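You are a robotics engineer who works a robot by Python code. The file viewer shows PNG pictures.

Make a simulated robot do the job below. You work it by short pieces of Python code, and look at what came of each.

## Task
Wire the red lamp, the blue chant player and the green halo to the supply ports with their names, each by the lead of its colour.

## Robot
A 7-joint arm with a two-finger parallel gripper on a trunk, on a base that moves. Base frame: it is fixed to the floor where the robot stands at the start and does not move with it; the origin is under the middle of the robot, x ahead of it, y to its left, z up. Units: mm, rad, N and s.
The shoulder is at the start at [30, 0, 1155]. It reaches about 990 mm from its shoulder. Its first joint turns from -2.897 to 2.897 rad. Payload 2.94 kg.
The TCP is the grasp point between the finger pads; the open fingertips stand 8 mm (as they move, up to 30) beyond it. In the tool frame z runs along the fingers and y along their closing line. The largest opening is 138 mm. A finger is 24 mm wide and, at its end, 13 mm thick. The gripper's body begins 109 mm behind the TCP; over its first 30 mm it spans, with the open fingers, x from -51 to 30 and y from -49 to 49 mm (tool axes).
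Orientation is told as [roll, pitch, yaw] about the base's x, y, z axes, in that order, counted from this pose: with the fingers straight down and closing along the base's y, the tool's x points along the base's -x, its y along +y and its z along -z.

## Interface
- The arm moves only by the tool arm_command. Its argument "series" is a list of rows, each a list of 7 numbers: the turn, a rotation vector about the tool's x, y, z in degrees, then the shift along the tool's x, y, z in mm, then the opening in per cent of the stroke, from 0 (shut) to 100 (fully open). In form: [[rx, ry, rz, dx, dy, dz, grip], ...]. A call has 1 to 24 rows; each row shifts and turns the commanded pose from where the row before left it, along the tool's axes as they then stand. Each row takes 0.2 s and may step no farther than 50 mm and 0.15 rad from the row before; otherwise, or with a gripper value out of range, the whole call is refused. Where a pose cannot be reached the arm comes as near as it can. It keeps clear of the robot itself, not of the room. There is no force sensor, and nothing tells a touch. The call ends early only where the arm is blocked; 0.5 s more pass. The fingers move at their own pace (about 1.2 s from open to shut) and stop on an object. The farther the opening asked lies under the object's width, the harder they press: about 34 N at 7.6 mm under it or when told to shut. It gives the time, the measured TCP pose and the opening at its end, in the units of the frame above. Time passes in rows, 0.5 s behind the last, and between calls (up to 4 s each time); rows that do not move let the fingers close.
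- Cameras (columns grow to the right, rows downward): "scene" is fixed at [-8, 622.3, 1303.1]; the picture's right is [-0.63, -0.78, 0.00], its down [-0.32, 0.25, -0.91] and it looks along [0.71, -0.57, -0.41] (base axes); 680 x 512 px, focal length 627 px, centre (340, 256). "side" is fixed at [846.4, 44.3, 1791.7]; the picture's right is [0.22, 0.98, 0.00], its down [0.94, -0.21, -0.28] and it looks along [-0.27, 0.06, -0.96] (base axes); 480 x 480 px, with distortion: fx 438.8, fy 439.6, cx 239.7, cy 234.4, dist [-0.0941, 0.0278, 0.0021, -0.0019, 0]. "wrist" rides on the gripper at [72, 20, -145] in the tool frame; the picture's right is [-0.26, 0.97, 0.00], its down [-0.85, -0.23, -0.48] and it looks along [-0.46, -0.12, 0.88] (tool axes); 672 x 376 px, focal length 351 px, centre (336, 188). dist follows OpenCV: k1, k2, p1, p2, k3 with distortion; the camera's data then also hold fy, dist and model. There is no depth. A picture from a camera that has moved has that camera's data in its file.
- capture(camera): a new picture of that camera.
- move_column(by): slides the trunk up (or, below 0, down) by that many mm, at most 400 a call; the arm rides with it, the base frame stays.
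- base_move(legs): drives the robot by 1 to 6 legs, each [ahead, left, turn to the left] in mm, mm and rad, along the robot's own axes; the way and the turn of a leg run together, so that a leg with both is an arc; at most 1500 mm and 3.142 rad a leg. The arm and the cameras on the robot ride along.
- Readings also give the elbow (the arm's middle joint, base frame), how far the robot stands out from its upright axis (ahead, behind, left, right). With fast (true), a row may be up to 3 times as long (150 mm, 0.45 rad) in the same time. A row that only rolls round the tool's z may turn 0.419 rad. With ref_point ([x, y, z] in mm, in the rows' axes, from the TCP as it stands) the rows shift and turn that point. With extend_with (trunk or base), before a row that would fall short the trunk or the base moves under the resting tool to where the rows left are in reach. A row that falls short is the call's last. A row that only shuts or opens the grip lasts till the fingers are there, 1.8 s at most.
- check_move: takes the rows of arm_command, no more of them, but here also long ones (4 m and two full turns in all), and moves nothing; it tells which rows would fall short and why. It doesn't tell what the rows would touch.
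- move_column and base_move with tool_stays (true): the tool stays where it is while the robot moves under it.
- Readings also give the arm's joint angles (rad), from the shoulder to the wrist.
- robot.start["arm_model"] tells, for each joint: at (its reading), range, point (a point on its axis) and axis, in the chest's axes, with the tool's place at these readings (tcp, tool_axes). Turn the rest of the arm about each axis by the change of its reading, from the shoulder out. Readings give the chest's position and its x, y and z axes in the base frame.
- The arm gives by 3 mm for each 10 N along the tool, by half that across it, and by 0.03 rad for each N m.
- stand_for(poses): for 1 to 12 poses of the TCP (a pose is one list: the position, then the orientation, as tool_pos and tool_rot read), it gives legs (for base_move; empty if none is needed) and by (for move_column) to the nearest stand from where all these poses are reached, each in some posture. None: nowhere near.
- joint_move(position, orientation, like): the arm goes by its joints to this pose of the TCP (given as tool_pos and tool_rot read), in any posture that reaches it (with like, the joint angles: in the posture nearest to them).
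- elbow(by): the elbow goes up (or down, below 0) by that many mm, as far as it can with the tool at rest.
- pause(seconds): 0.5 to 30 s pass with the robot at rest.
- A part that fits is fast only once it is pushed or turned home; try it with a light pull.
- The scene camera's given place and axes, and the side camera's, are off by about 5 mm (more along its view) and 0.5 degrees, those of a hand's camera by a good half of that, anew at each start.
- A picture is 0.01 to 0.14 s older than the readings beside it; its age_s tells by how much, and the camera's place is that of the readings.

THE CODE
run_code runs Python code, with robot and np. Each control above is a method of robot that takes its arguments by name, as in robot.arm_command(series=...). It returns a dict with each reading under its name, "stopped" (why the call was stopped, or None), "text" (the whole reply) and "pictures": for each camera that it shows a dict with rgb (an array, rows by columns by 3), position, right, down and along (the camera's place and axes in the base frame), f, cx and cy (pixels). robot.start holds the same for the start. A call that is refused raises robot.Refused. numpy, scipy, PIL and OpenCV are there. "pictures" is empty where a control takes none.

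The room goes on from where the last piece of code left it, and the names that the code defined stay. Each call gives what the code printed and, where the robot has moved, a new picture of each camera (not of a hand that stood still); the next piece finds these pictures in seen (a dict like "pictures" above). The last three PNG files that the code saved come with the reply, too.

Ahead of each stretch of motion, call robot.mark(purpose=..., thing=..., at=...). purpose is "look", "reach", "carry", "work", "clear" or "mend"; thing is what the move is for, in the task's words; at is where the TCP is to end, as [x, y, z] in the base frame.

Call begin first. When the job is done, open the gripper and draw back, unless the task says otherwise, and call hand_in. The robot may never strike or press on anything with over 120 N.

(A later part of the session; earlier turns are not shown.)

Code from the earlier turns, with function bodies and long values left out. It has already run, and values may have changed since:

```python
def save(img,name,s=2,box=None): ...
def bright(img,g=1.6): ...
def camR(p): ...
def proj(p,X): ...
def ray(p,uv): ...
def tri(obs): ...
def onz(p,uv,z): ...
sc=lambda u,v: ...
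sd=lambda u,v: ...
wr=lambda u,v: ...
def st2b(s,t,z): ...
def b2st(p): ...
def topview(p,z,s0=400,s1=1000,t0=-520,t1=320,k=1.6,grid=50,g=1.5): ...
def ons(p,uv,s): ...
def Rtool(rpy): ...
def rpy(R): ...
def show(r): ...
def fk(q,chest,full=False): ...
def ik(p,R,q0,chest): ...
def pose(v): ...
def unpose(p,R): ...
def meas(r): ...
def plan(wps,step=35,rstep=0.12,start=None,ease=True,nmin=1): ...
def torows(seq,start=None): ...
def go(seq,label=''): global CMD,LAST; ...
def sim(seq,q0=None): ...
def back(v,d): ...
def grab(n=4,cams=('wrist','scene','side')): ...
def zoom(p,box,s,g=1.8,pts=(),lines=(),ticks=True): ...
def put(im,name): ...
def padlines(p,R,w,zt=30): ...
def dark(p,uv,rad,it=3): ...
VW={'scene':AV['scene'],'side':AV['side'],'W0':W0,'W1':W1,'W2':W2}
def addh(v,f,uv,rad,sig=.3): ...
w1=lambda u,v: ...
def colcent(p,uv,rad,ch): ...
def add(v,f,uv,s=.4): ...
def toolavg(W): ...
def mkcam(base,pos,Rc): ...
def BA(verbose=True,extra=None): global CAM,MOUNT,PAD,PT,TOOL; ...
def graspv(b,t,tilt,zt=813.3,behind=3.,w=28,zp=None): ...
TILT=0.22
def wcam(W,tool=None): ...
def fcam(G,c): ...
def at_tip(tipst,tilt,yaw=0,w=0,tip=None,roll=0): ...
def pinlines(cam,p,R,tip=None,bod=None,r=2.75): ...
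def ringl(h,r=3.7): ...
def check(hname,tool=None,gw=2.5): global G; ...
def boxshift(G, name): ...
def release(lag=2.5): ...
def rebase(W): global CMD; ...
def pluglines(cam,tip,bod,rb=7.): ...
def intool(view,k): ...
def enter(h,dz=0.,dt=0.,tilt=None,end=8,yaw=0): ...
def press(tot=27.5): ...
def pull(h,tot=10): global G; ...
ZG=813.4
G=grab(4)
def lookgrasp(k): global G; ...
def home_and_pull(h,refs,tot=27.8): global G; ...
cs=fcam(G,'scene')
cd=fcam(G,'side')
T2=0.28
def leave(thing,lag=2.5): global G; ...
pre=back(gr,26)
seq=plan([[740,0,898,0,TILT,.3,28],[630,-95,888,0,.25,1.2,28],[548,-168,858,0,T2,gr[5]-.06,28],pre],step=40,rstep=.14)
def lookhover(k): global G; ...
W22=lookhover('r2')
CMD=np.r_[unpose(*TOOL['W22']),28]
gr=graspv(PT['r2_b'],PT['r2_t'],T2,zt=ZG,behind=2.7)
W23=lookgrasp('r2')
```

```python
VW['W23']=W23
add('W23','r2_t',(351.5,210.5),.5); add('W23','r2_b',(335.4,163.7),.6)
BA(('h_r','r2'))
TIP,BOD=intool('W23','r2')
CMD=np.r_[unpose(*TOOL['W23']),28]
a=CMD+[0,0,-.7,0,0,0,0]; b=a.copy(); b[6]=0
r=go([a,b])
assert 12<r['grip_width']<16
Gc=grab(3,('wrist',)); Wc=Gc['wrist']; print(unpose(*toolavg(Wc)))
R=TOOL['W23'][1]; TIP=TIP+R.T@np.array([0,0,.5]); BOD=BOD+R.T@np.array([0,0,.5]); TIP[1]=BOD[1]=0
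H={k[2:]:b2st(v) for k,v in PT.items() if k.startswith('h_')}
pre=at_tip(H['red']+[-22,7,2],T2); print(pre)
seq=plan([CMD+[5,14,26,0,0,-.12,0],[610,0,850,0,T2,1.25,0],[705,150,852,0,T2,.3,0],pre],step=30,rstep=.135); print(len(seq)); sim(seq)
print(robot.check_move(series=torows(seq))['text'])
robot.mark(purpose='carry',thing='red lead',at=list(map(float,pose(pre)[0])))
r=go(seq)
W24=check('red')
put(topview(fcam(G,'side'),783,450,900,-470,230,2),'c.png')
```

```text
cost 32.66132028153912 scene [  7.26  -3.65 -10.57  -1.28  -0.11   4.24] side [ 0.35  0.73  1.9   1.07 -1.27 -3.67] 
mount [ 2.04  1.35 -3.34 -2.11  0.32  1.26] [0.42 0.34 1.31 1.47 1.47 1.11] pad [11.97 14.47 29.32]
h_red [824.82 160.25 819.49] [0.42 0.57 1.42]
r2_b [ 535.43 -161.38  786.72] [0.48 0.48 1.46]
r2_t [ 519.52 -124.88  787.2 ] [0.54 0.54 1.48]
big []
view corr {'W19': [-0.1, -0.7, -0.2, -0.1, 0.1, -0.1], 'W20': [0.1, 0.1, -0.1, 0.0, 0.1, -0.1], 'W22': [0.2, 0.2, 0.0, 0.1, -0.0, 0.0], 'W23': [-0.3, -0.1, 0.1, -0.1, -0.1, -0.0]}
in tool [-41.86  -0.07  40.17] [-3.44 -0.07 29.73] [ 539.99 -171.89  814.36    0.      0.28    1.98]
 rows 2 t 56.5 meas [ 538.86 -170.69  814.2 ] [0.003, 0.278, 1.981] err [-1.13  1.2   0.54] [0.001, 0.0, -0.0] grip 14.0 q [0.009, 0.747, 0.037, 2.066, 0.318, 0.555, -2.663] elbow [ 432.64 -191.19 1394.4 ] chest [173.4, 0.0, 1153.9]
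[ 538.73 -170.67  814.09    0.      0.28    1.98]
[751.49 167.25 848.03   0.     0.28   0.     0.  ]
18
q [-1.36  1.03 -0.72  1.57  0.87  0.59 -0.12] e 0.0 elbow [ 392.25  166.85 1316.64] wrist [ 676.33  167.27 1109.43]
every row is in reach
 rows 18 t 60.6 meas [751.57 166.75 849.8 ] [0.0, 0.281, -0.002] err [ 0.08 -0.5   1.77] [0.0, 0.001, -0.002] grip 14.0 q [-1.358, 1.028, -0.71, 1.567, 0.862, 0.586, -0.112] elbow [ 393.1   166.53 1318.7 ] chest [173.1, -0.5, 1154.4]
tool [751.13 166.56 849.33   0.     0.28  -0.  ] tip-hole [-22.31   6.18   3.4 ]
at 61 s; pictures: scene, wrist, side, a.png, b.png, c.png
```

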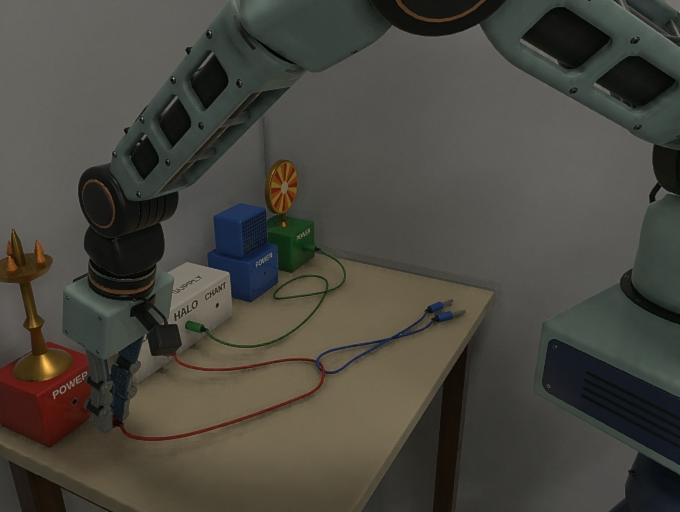

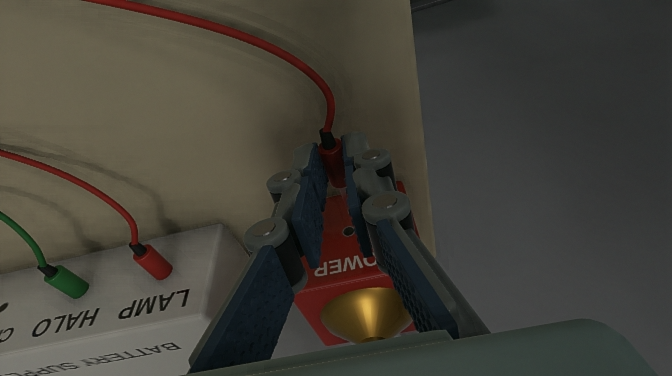

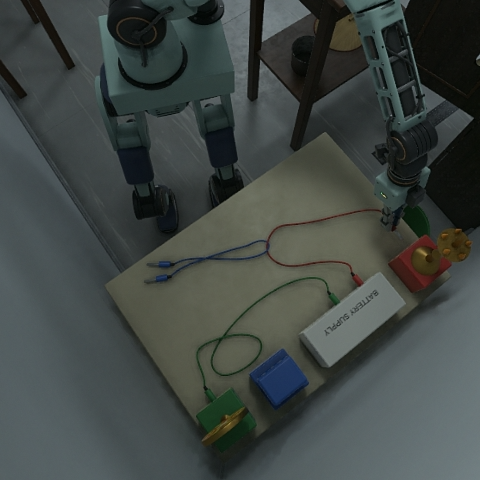

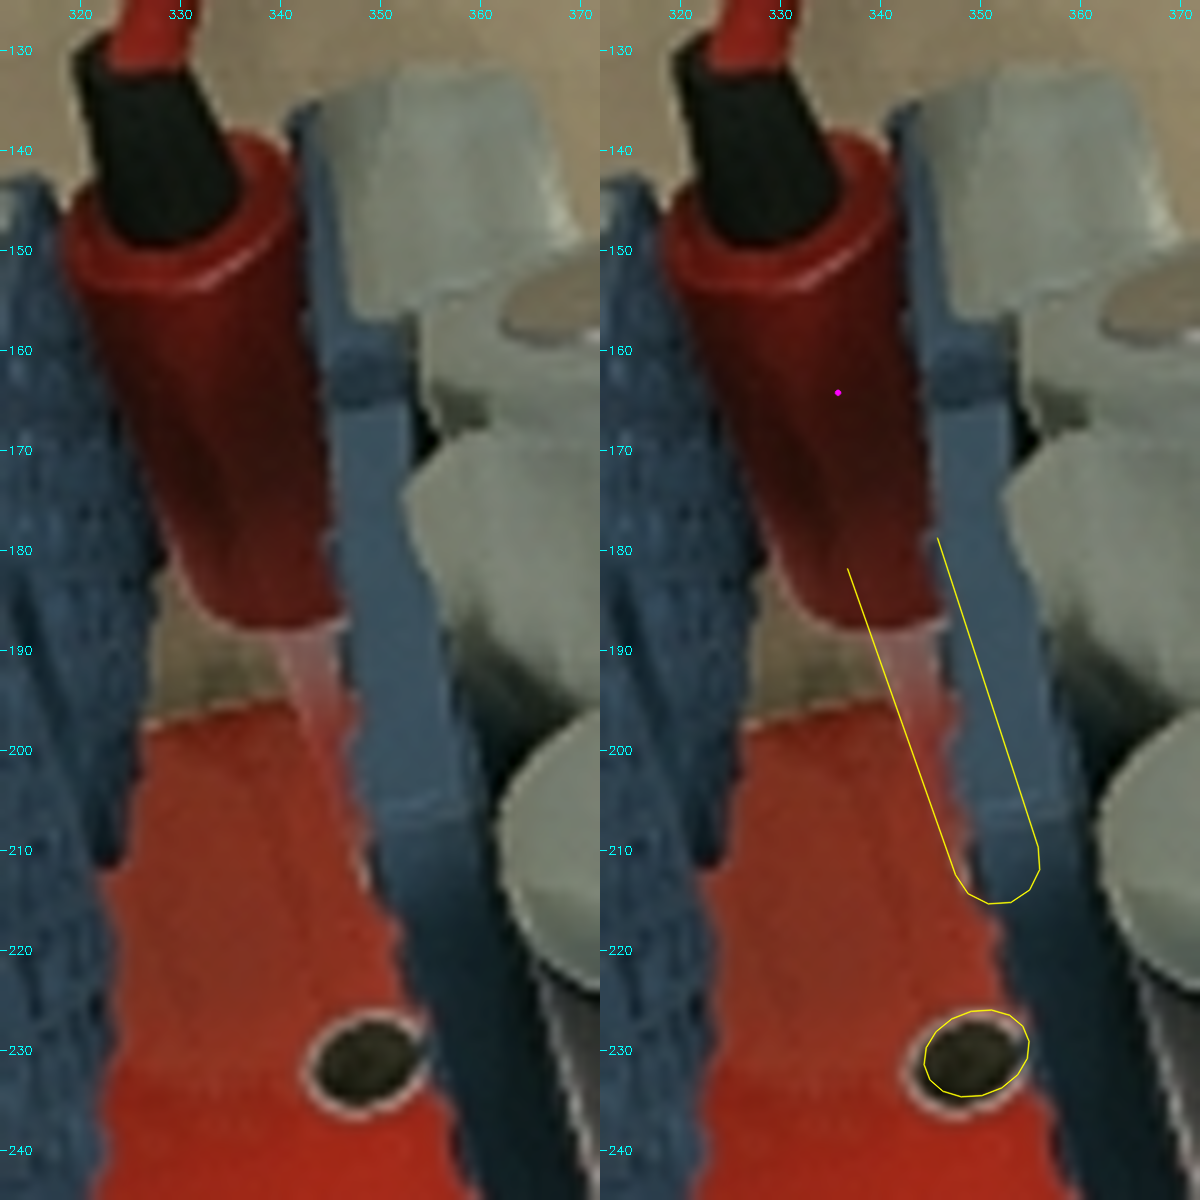

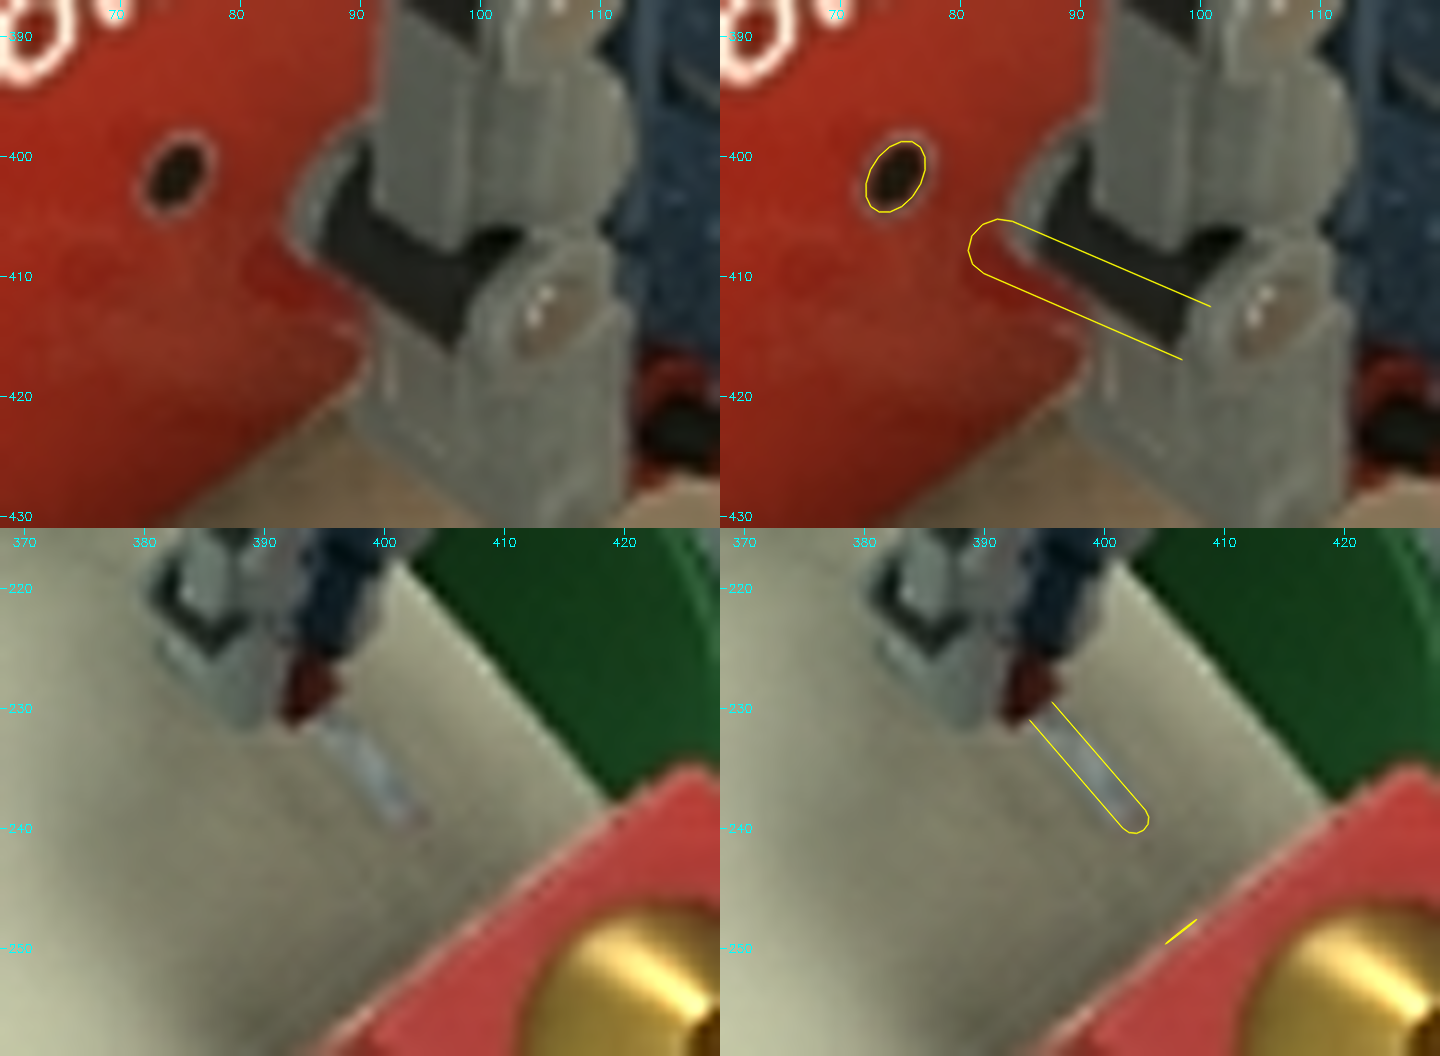

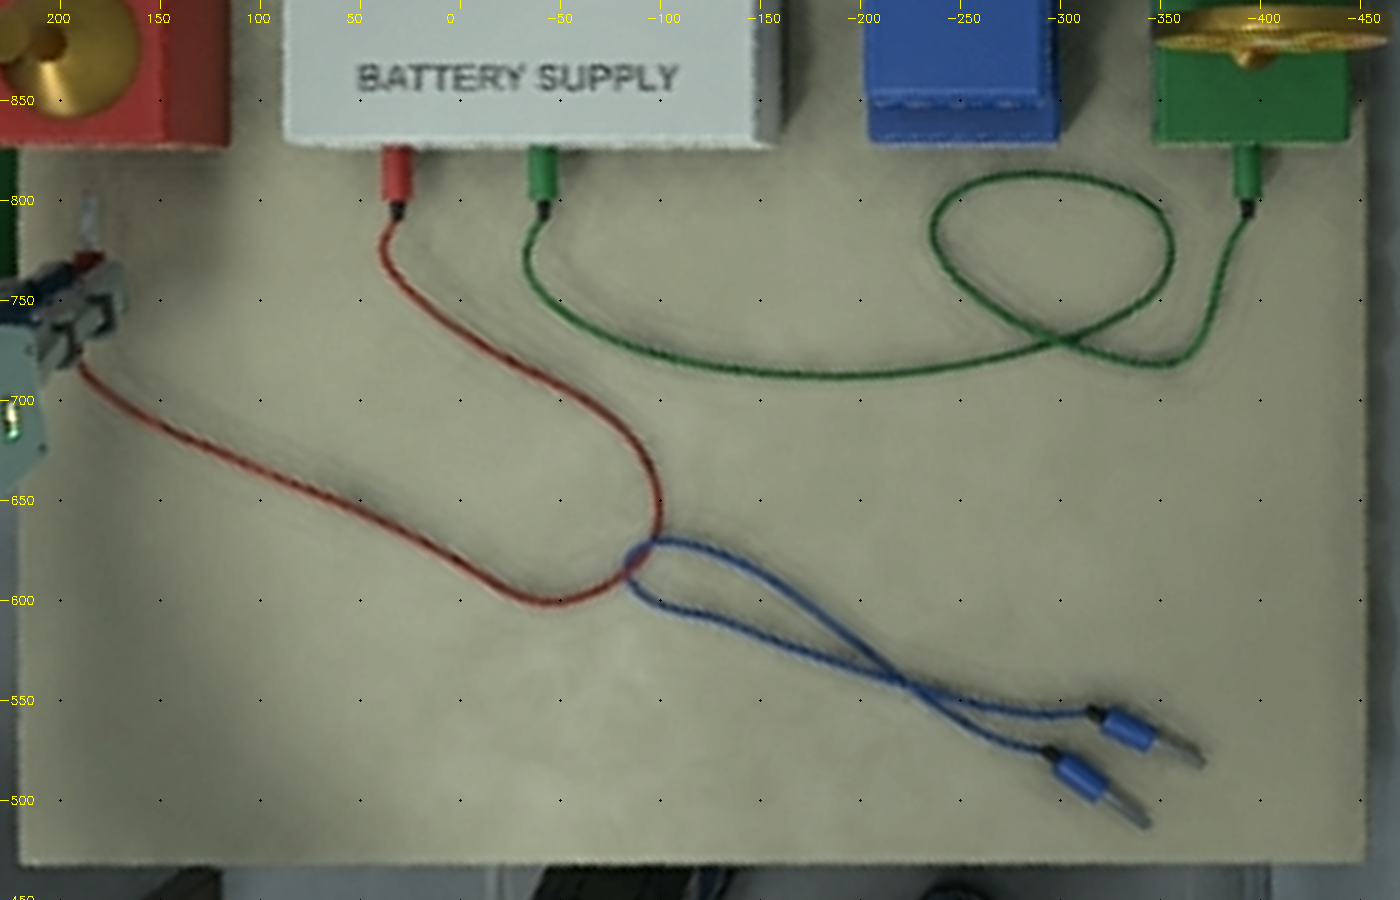

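```python
VW['W24']=W24
add('W24','h_red',(348.6,231.5),.3)
BA('h_r')
TIP,BOD=intool('W23','r2')
R=TOOL['W23'][1]; TIP=TIP+R.T@np.array([0,0,.3]); BOD=BOD+R.T@np.array([0,0,.3]); TIP[1]=BOD[1]=0
_=check('red',TOOL['W24'])
```

```text
cost 33.74740199574617 scene [  8.01  -3.75 -10.25  -1.38  -0.6    4.  ] side [ 0.35  0.68  2.07  1.02 -1.27 -3.96] 
mount [ 1.93  1.44 -3.9  -1.99  0.88  0.98] [0.41 0.33 1.28 1.47 1.43 1.08] pad [11.95 14.45 28.54]
h_red [824.77 159.79 820.32] [0.39 0.44 1.33]
big []
view corr {'W20': [0.2, -0.1, -0.1, 0.1, -0.0, 0.1], 'W22': [0.1, 0.2, 0.1, 0.1, -0.0, 0.0], 'W23': [-0.3, -0.1, 0.1, -0.1, -0.1, -0.0], 'W24': [-0.3, 0.3, -0.3, -0.2, 0.2, -0.2]}
in tool [-41.86  -0.09  39.44] [-3.46 -0.07 28.96] [ 540.   -171.86  814.38    0.      0.28    1.98]
tool [750.94 166.93 849.02   0.     0.28  -0.  ] tip-hole [-22.65   7.03   2.75]
at 61 s; pictures: a.png, b.png
```

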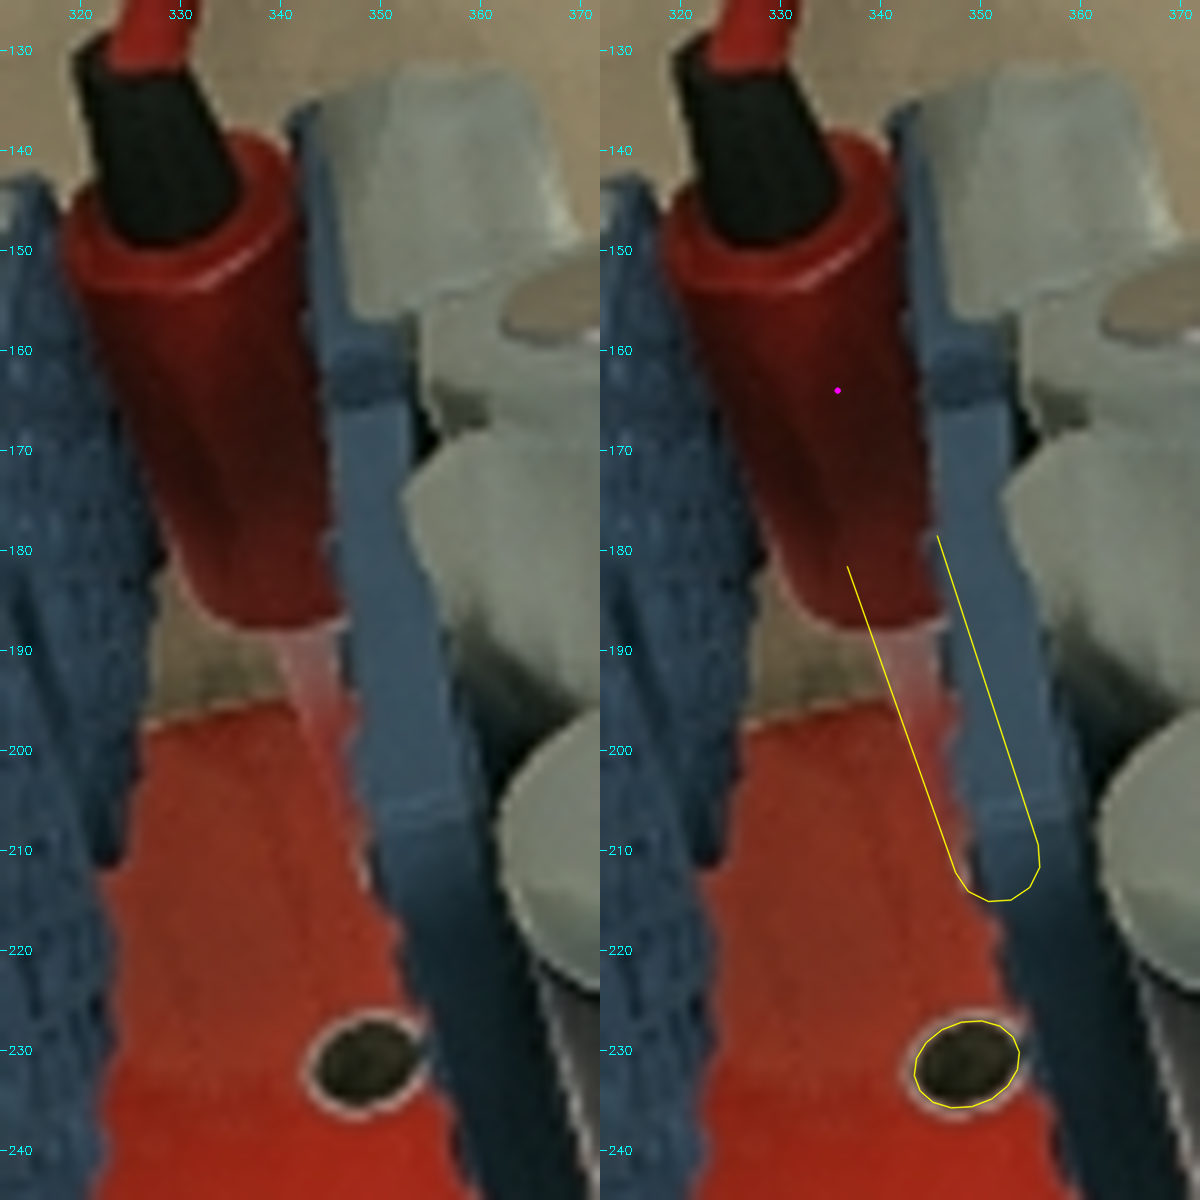

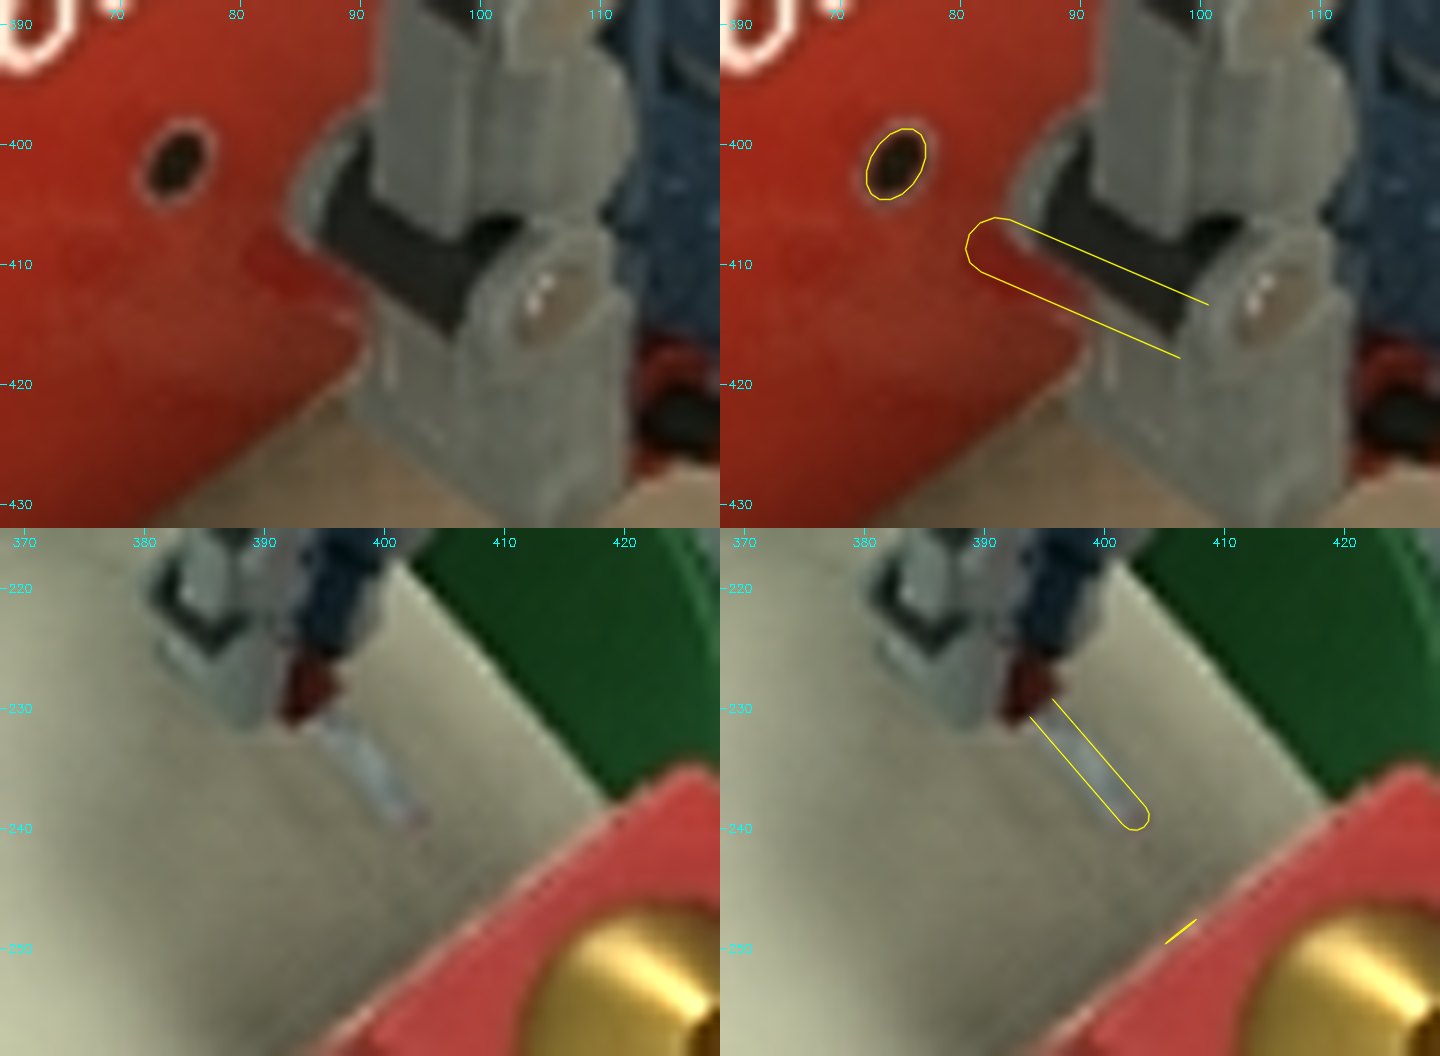

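```python
H={k[2:]:b2st(v) for k,v in PT.items() if k.startswith('h_')}
CMD=np.r_[unpose(*TOOL['W24']),0]
seq=enter('red',.5,-.1,tilt=T2)
robot.mark(purpose='work',thing='red lead',at=list(map(float,pose(at_tip(H['red']+[27.5,0,0],T2))[0])))
go(seq)
W25=check('red')
```

```text
rows 7 t 62.4 meas [781.26 159.49 846.6 ] [-0.0, 0.281, 0.0] err [-0.37 -0.2  -0.26] [-0.0, 0.001, 0.0] grip 14.0 q [-1.302, 1.086, -0.726, 1.456, 0.864, 0.646, -0.112] elbow [ 412.19  161.75 1301.2 ] chest [173.0, -0.5, 1153.9]
tool [780.91 159.8  847.07  -0.     0.28  -0.  ] tip-hole [ 7.3  -0.06  0.74]
at 62 s; pictures: scene, wrist, side, a.png, b.png
```

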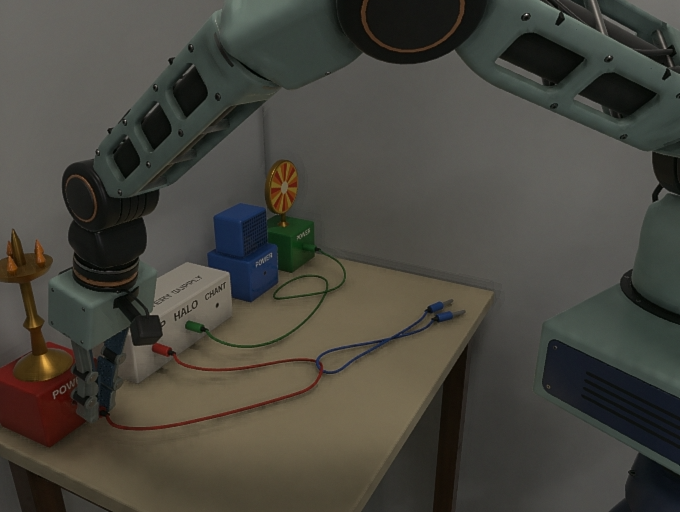

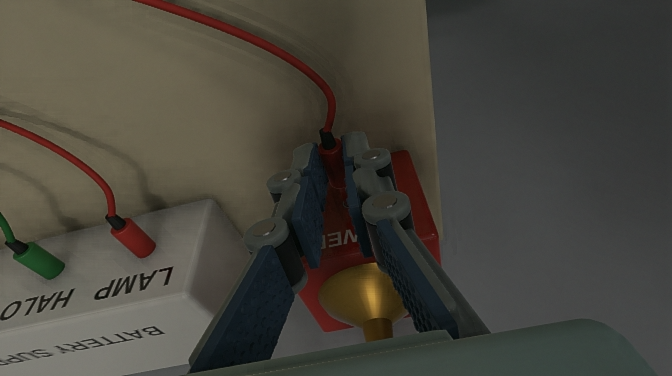

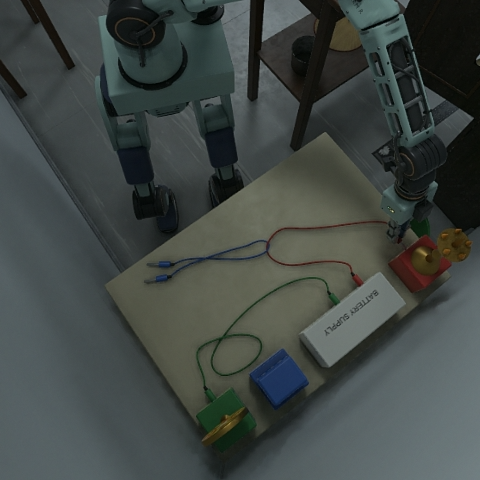

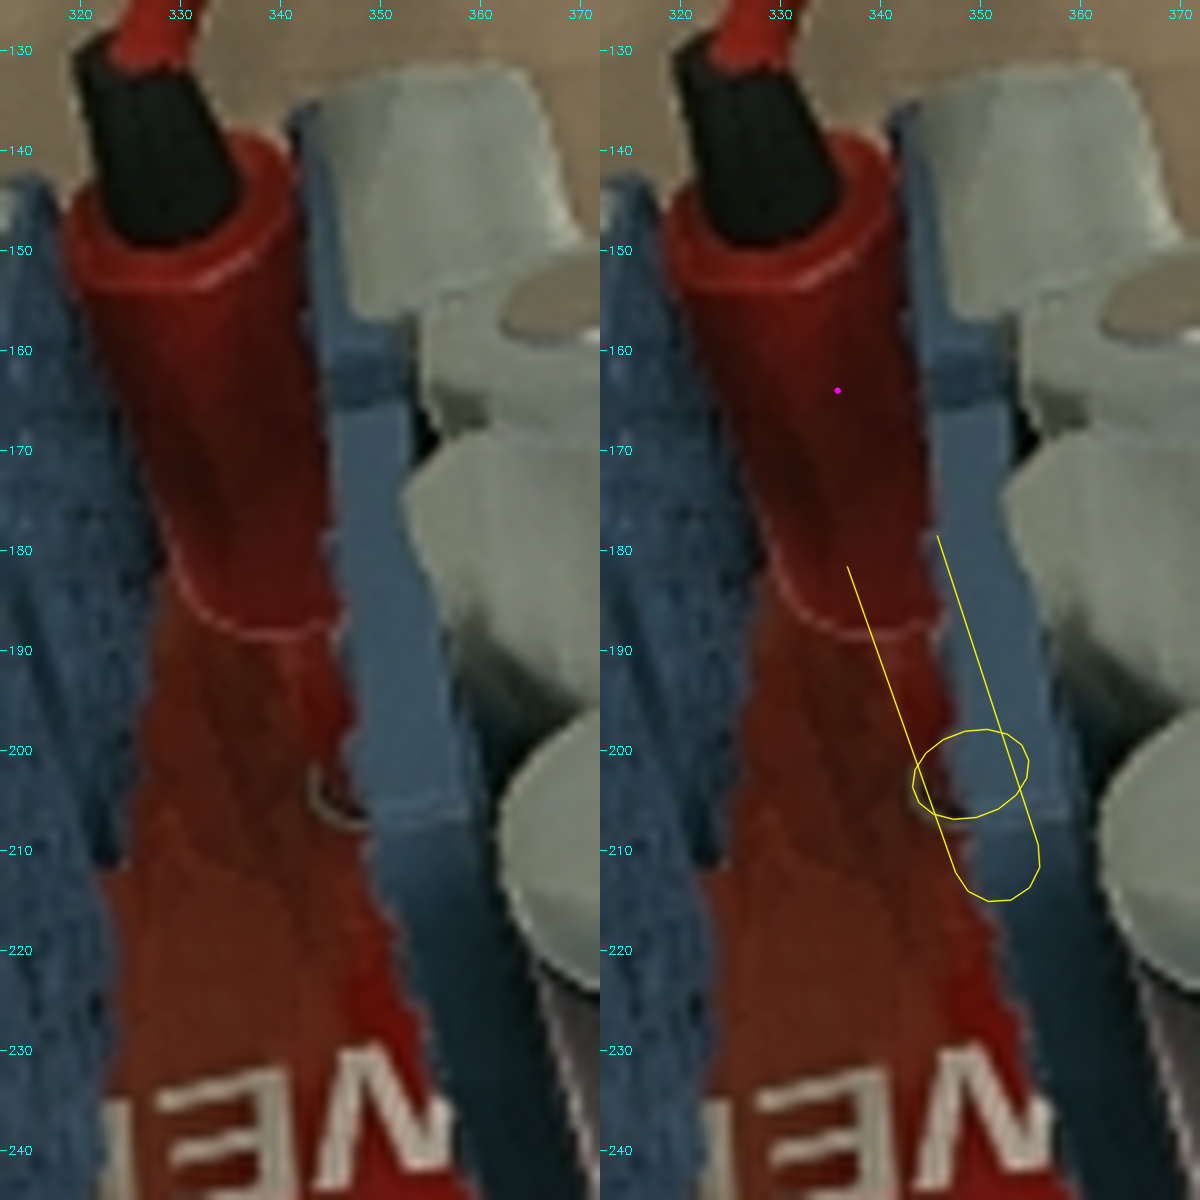

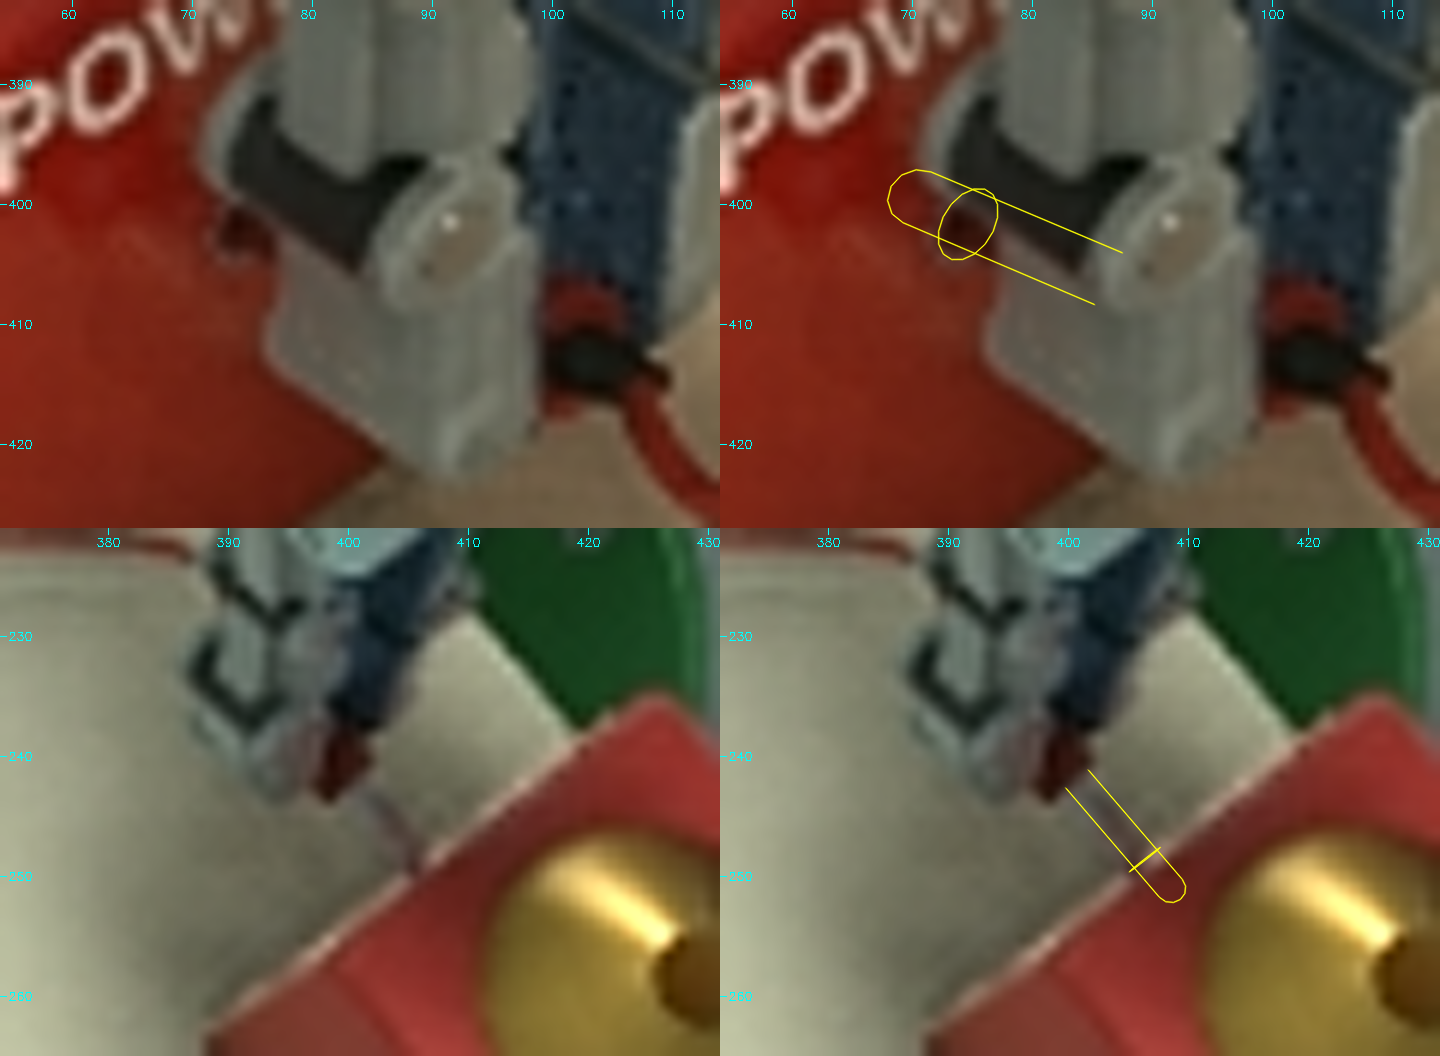

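```python
home_and_pull('red',[])
cs=fcam(G,'scene'); cd=fcam(G,'side'); GB=G
print(boxshift(G,'red'))
put(np.vstack([zoom(cs,(365,290,475,355),11,2),zoom(cd,(135,240,245,300),11,1.7)]),'c.png')
```

```text
rows 7 t 64.0 meas [802.52 159.65 844.9 ] [-0.001, 0.262, 0.001] err [-6.91 -0.04 -1.96] [-0.001, -0.018, 0.001] grip 14.0 q [-1.251, 1.136, -0.73, 1.335, 0.84, 0.719, -0.075] elbow [ 427.5   153.82 1281.9 ] chest [172.1, -1.6, 1155.1]
tool [802.32 159.88 844.82  -0.     0.26   0.  ] tip-hole [28.21  0.09 -2.45]
depth 28.21183446091709 lag 7.118133355761188
 rows 3 t 64.8 meas [802.13 159.5  844.9 ] [-0.001, 0.28, 0.0] err [ 2.61 -0.19 -1.96] [-0.001, 0.0, 0.0] grip 14.0 q [-1.262, 1.119, -0.724, 1.368, 0.845, 0.684, -0.087] elbow [ 424.5   153.72 1289.8 ] chest [172.7, 0.9, 1155.1]
tip-hole [28.27 -0.04 -0.87]
[]
[]
[-0.03  0.01  1.  ]
at 65 s; pictures: scene, wrist, side, a.png, b.png, c.png
```

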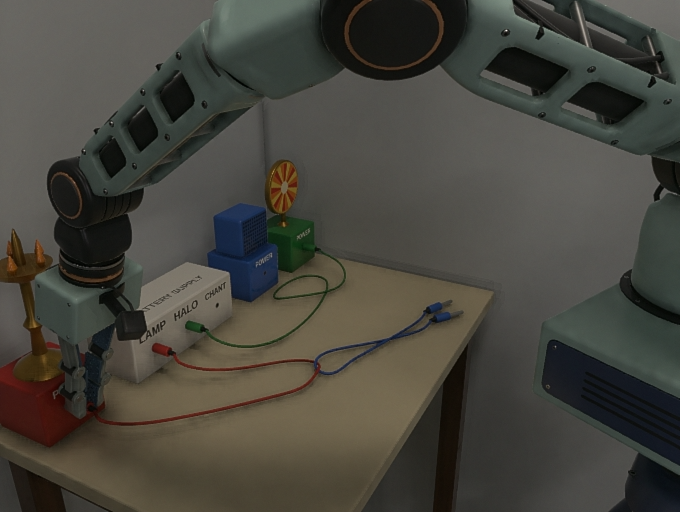

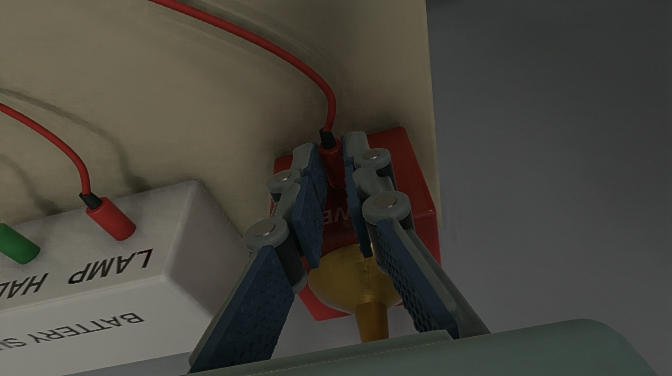

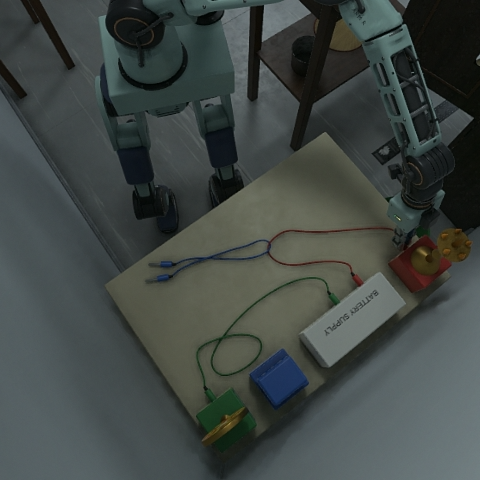

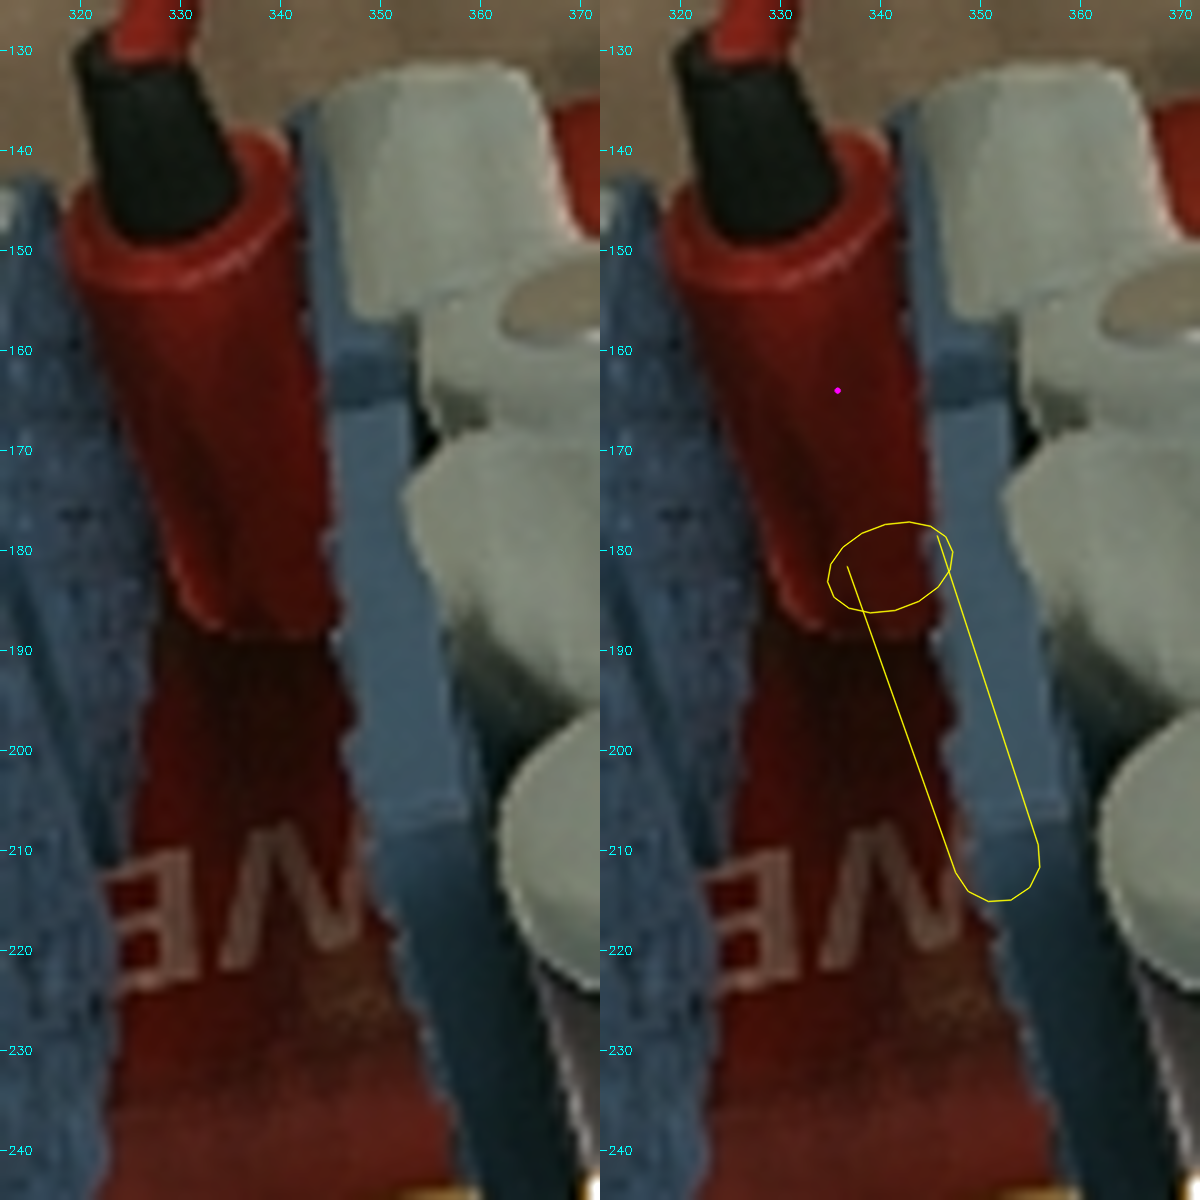

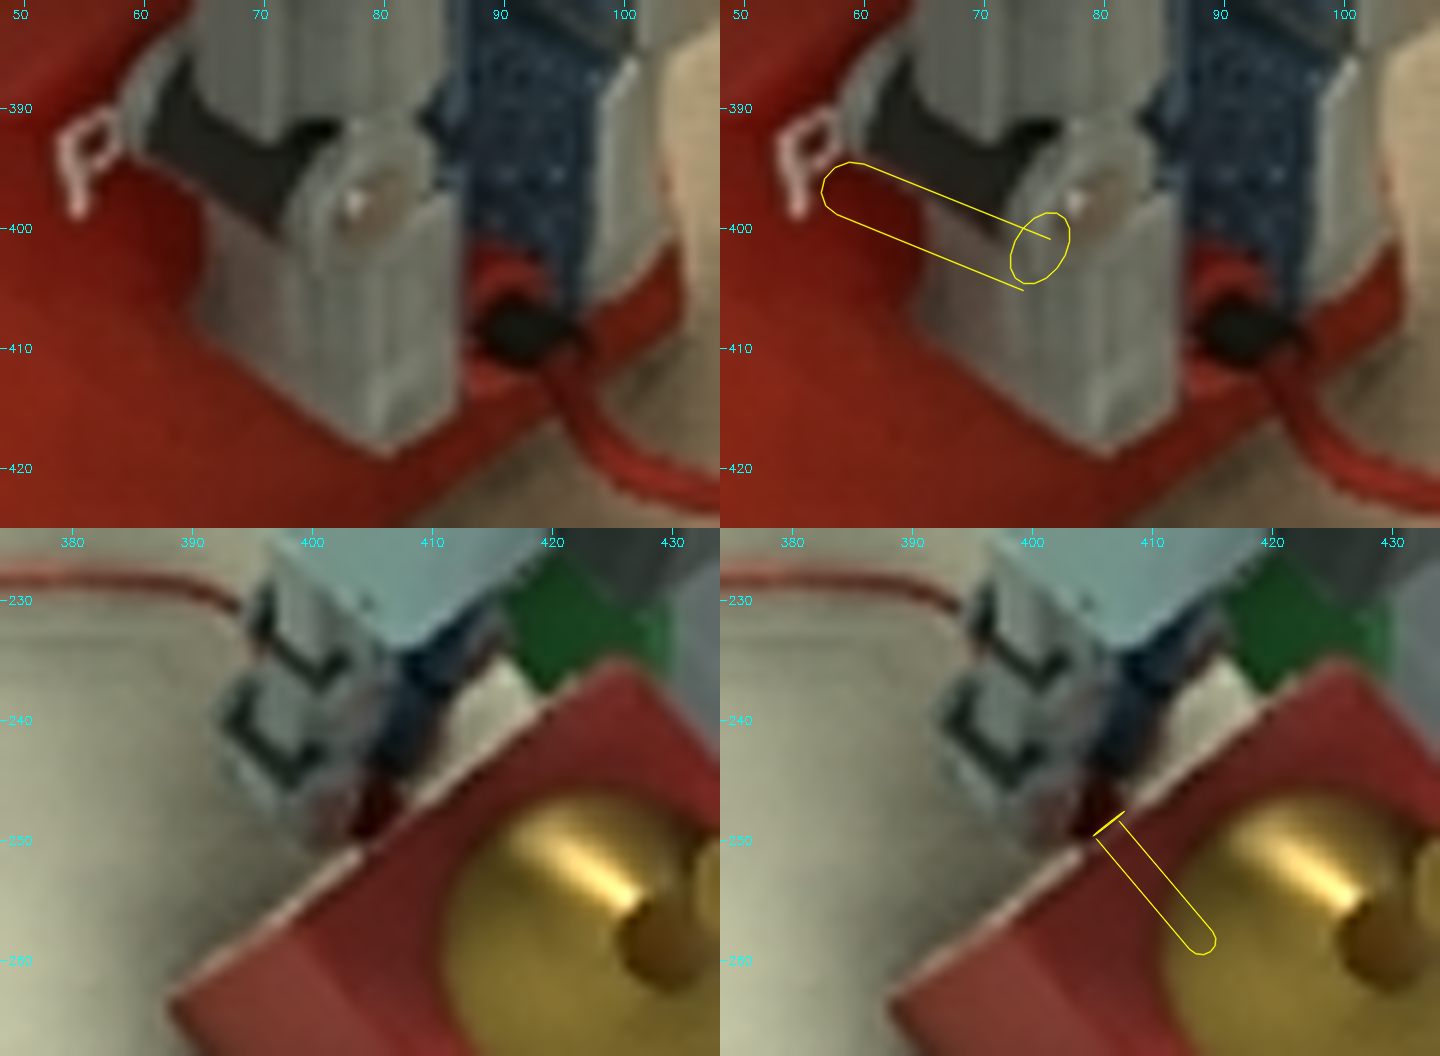

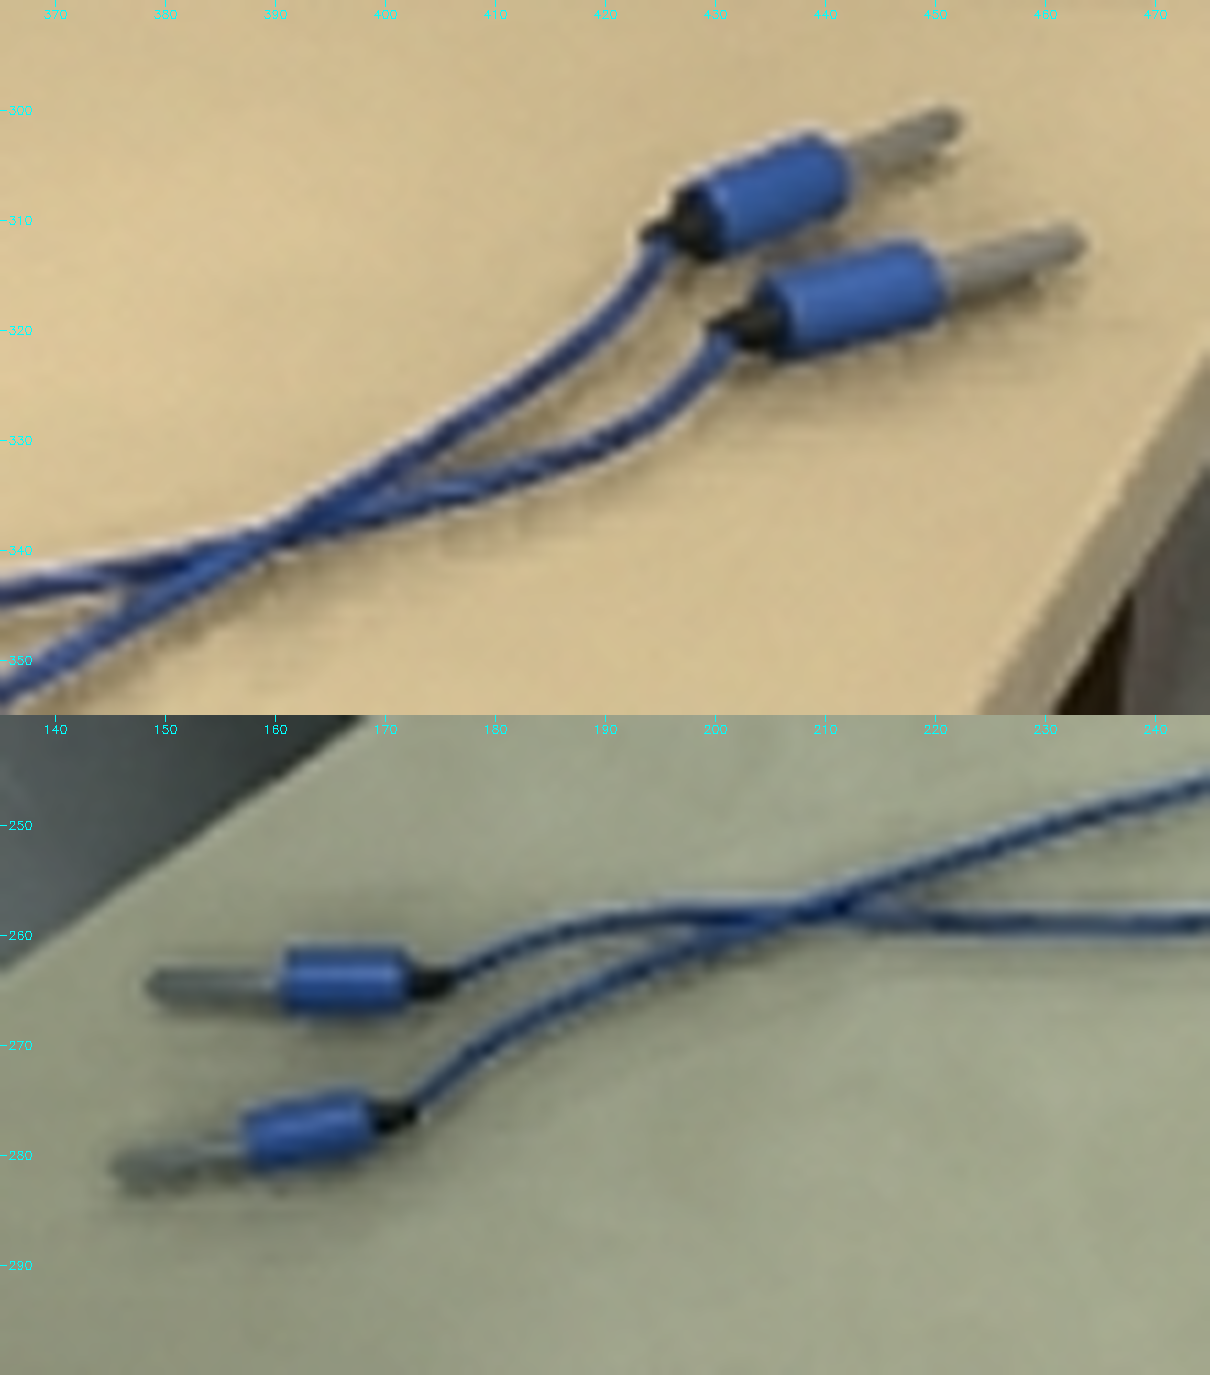

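```python
add('scene','b1_t',(450.8,301.3),.5); add('scene','b1_b',(434.3,308.0),.5); add('scene','b2_t',(462.1,312.2),.5); add('scene','b2_b',(442.2,317.3),.5)
add('side','b1_t',(146.3,281.0),.6); add('side','b1_b',(162.8,278.1),.4); add('side','b2_t',(149.5,264.6),.5); add('side','b2_b',(166.3,264.3),.4)
BA(('b1','b2'))
g1=graspv(PT['b1_b'],PT['b1_t'],TILT,zt=ZG,w=24); print(g1)
p,R=pose(g1); d=(PT['b2_t']-PT['b2_b']); d/=np.linalg.norm(d)
for a in (-22,-13,0,13,40): print(a,R.T@(PT['b2_b']+a*d-p))
```

```text
cost 33.89299969138288 scene [  8.02  -3.68 -10.22  -1.4   -0.67   4.05] side [ 0.34  0.72  1.9   1.   -1.26 -3.79] 
mount [ 1.93  1.44 -3.92 -1.99  0.88  0.98] [0.41 0.33 1.28 1.47 1.43 1.08] pad [11.95 14.45 28.52]
b1_b [ 537.47 -331.85  787.51] [0.9  0.93 1.4 ]
b1_t [ 520.37 -366.76  787.94] [1.17 1.33 1.87]
b2_b [ 515.1  -307.15  787.54] [0.88 0.92 1.4 ]
b2_t [ 491.82 -339.48  787.35] [1.03 1.19 1.82]
big []
view corr {'W20': [0.2, -0.1, -0.1, 0.1, -0.0, 0.1], 'W22': [0.1, 0.2, 0.1, 0.1, -0.0, 0.0], 'W23': [-0.3, -0.1, 0.1, -0.1, -0.1, -0.0], 'W24': [-0.3, 0.3, -0.3, -0.2, 0.2, -0.2]}
[ 541.34 -323.95  813.4     0.      0.22   -2.03   24.  ]
-22 [ 30.25 -27.26  19.63]
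-13 [ 21.6  -28.77  21.61]
0 [  9.1  -30.95  24.46]
13 [ -3.39 -33.13  27.32]
40 [-29.34 -37.66  33.25]
at 65 s; pictures: none, as the robot has not moved
```

```python
GR4=leave('red lead')
gr=graspv(PT['b1_b'],PT['b1_t'],TILT,zt=ZG,w=21); pre=back(gr,26); print(gr)
seq=plan([[735,125,900,0,.27,-.15,27],[625,-110,900,0,.24,-1.1,24],[552,-298,862,0,TILT,gr[5]+.06,21],pre],step=42,rstep=.14); print(len(seq)); sim(seq)
print(robot.check_move(series=torows(seq))['text'])
robot.mark(purpose='reach',thing='blue lead',at=list(map(float,pose(gr)[0])))
go(seq)
G=grab(4); W26=G['wrist']; p,R=toolavg(W26); print(unpose(p,R)); c=wcam(W26)
print([proj(c,PT[k]) for k in ('b1_t','b1_b','b2_t','b2_b')])
put(np.hstack([zoom(c,(265,90,365,215),7,2),zoom(c,(265,90,365,215),7,2,lines=pluglines(c,PT['b1_t'],PT['b1_b'])+pluglines(c,PT['b2_t'],PT['b2_b']))]),'a.png')
```

```text
rows 4 t 66.1 meas [789.66 159.95 888.9 ] [0.001, 0.28, 0.0] err [ 0.07  0.26 -1.2 ] [0.001, -0.0, 0.0] grip 27.6 q [-1.316, 1.04, -0.782, 1.429, 0.834, 0.728, -0.089] elbow [ 404.26  154.64 1319.6 ] chest [173.1, 0.1, 1155.7]
[ 541.34 -323.95  813.4     0.      0.22   -2.03   21.  ]
17
q [-0.82  1.12 -1.08  2.04  1.16  0.78  0.68] e 0.0 elbow [ 502.51   19.91 1298.09] wrist [ 569.98 -265.57 1104.22]
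every row is in reach
 rows 17 t 70.0 meas [ 544.34 -320.55  840.5 ] [0.002, 0.225, -2.027] err [ 0.5  -1.69  1.73] [0.002, 0.005, -0.001] grip 22.0 q [-0.815, 1.115, -1.089, 2.04, 1.15, 0.784, 0.691] elbow [ 502.06   18.5  1294.6 ] chest [174.0, -0.5, 1154.4]
[ 544.13 -320.11  840.19    0.      0.22   -2.03]
[array([348.4, 190. ]), array([333.61, 144.15]), array([290.56, 189.53]), array([279. , 140.4])]
at 70 s; pictures: scene, wrist, side, b.png, a.png
```

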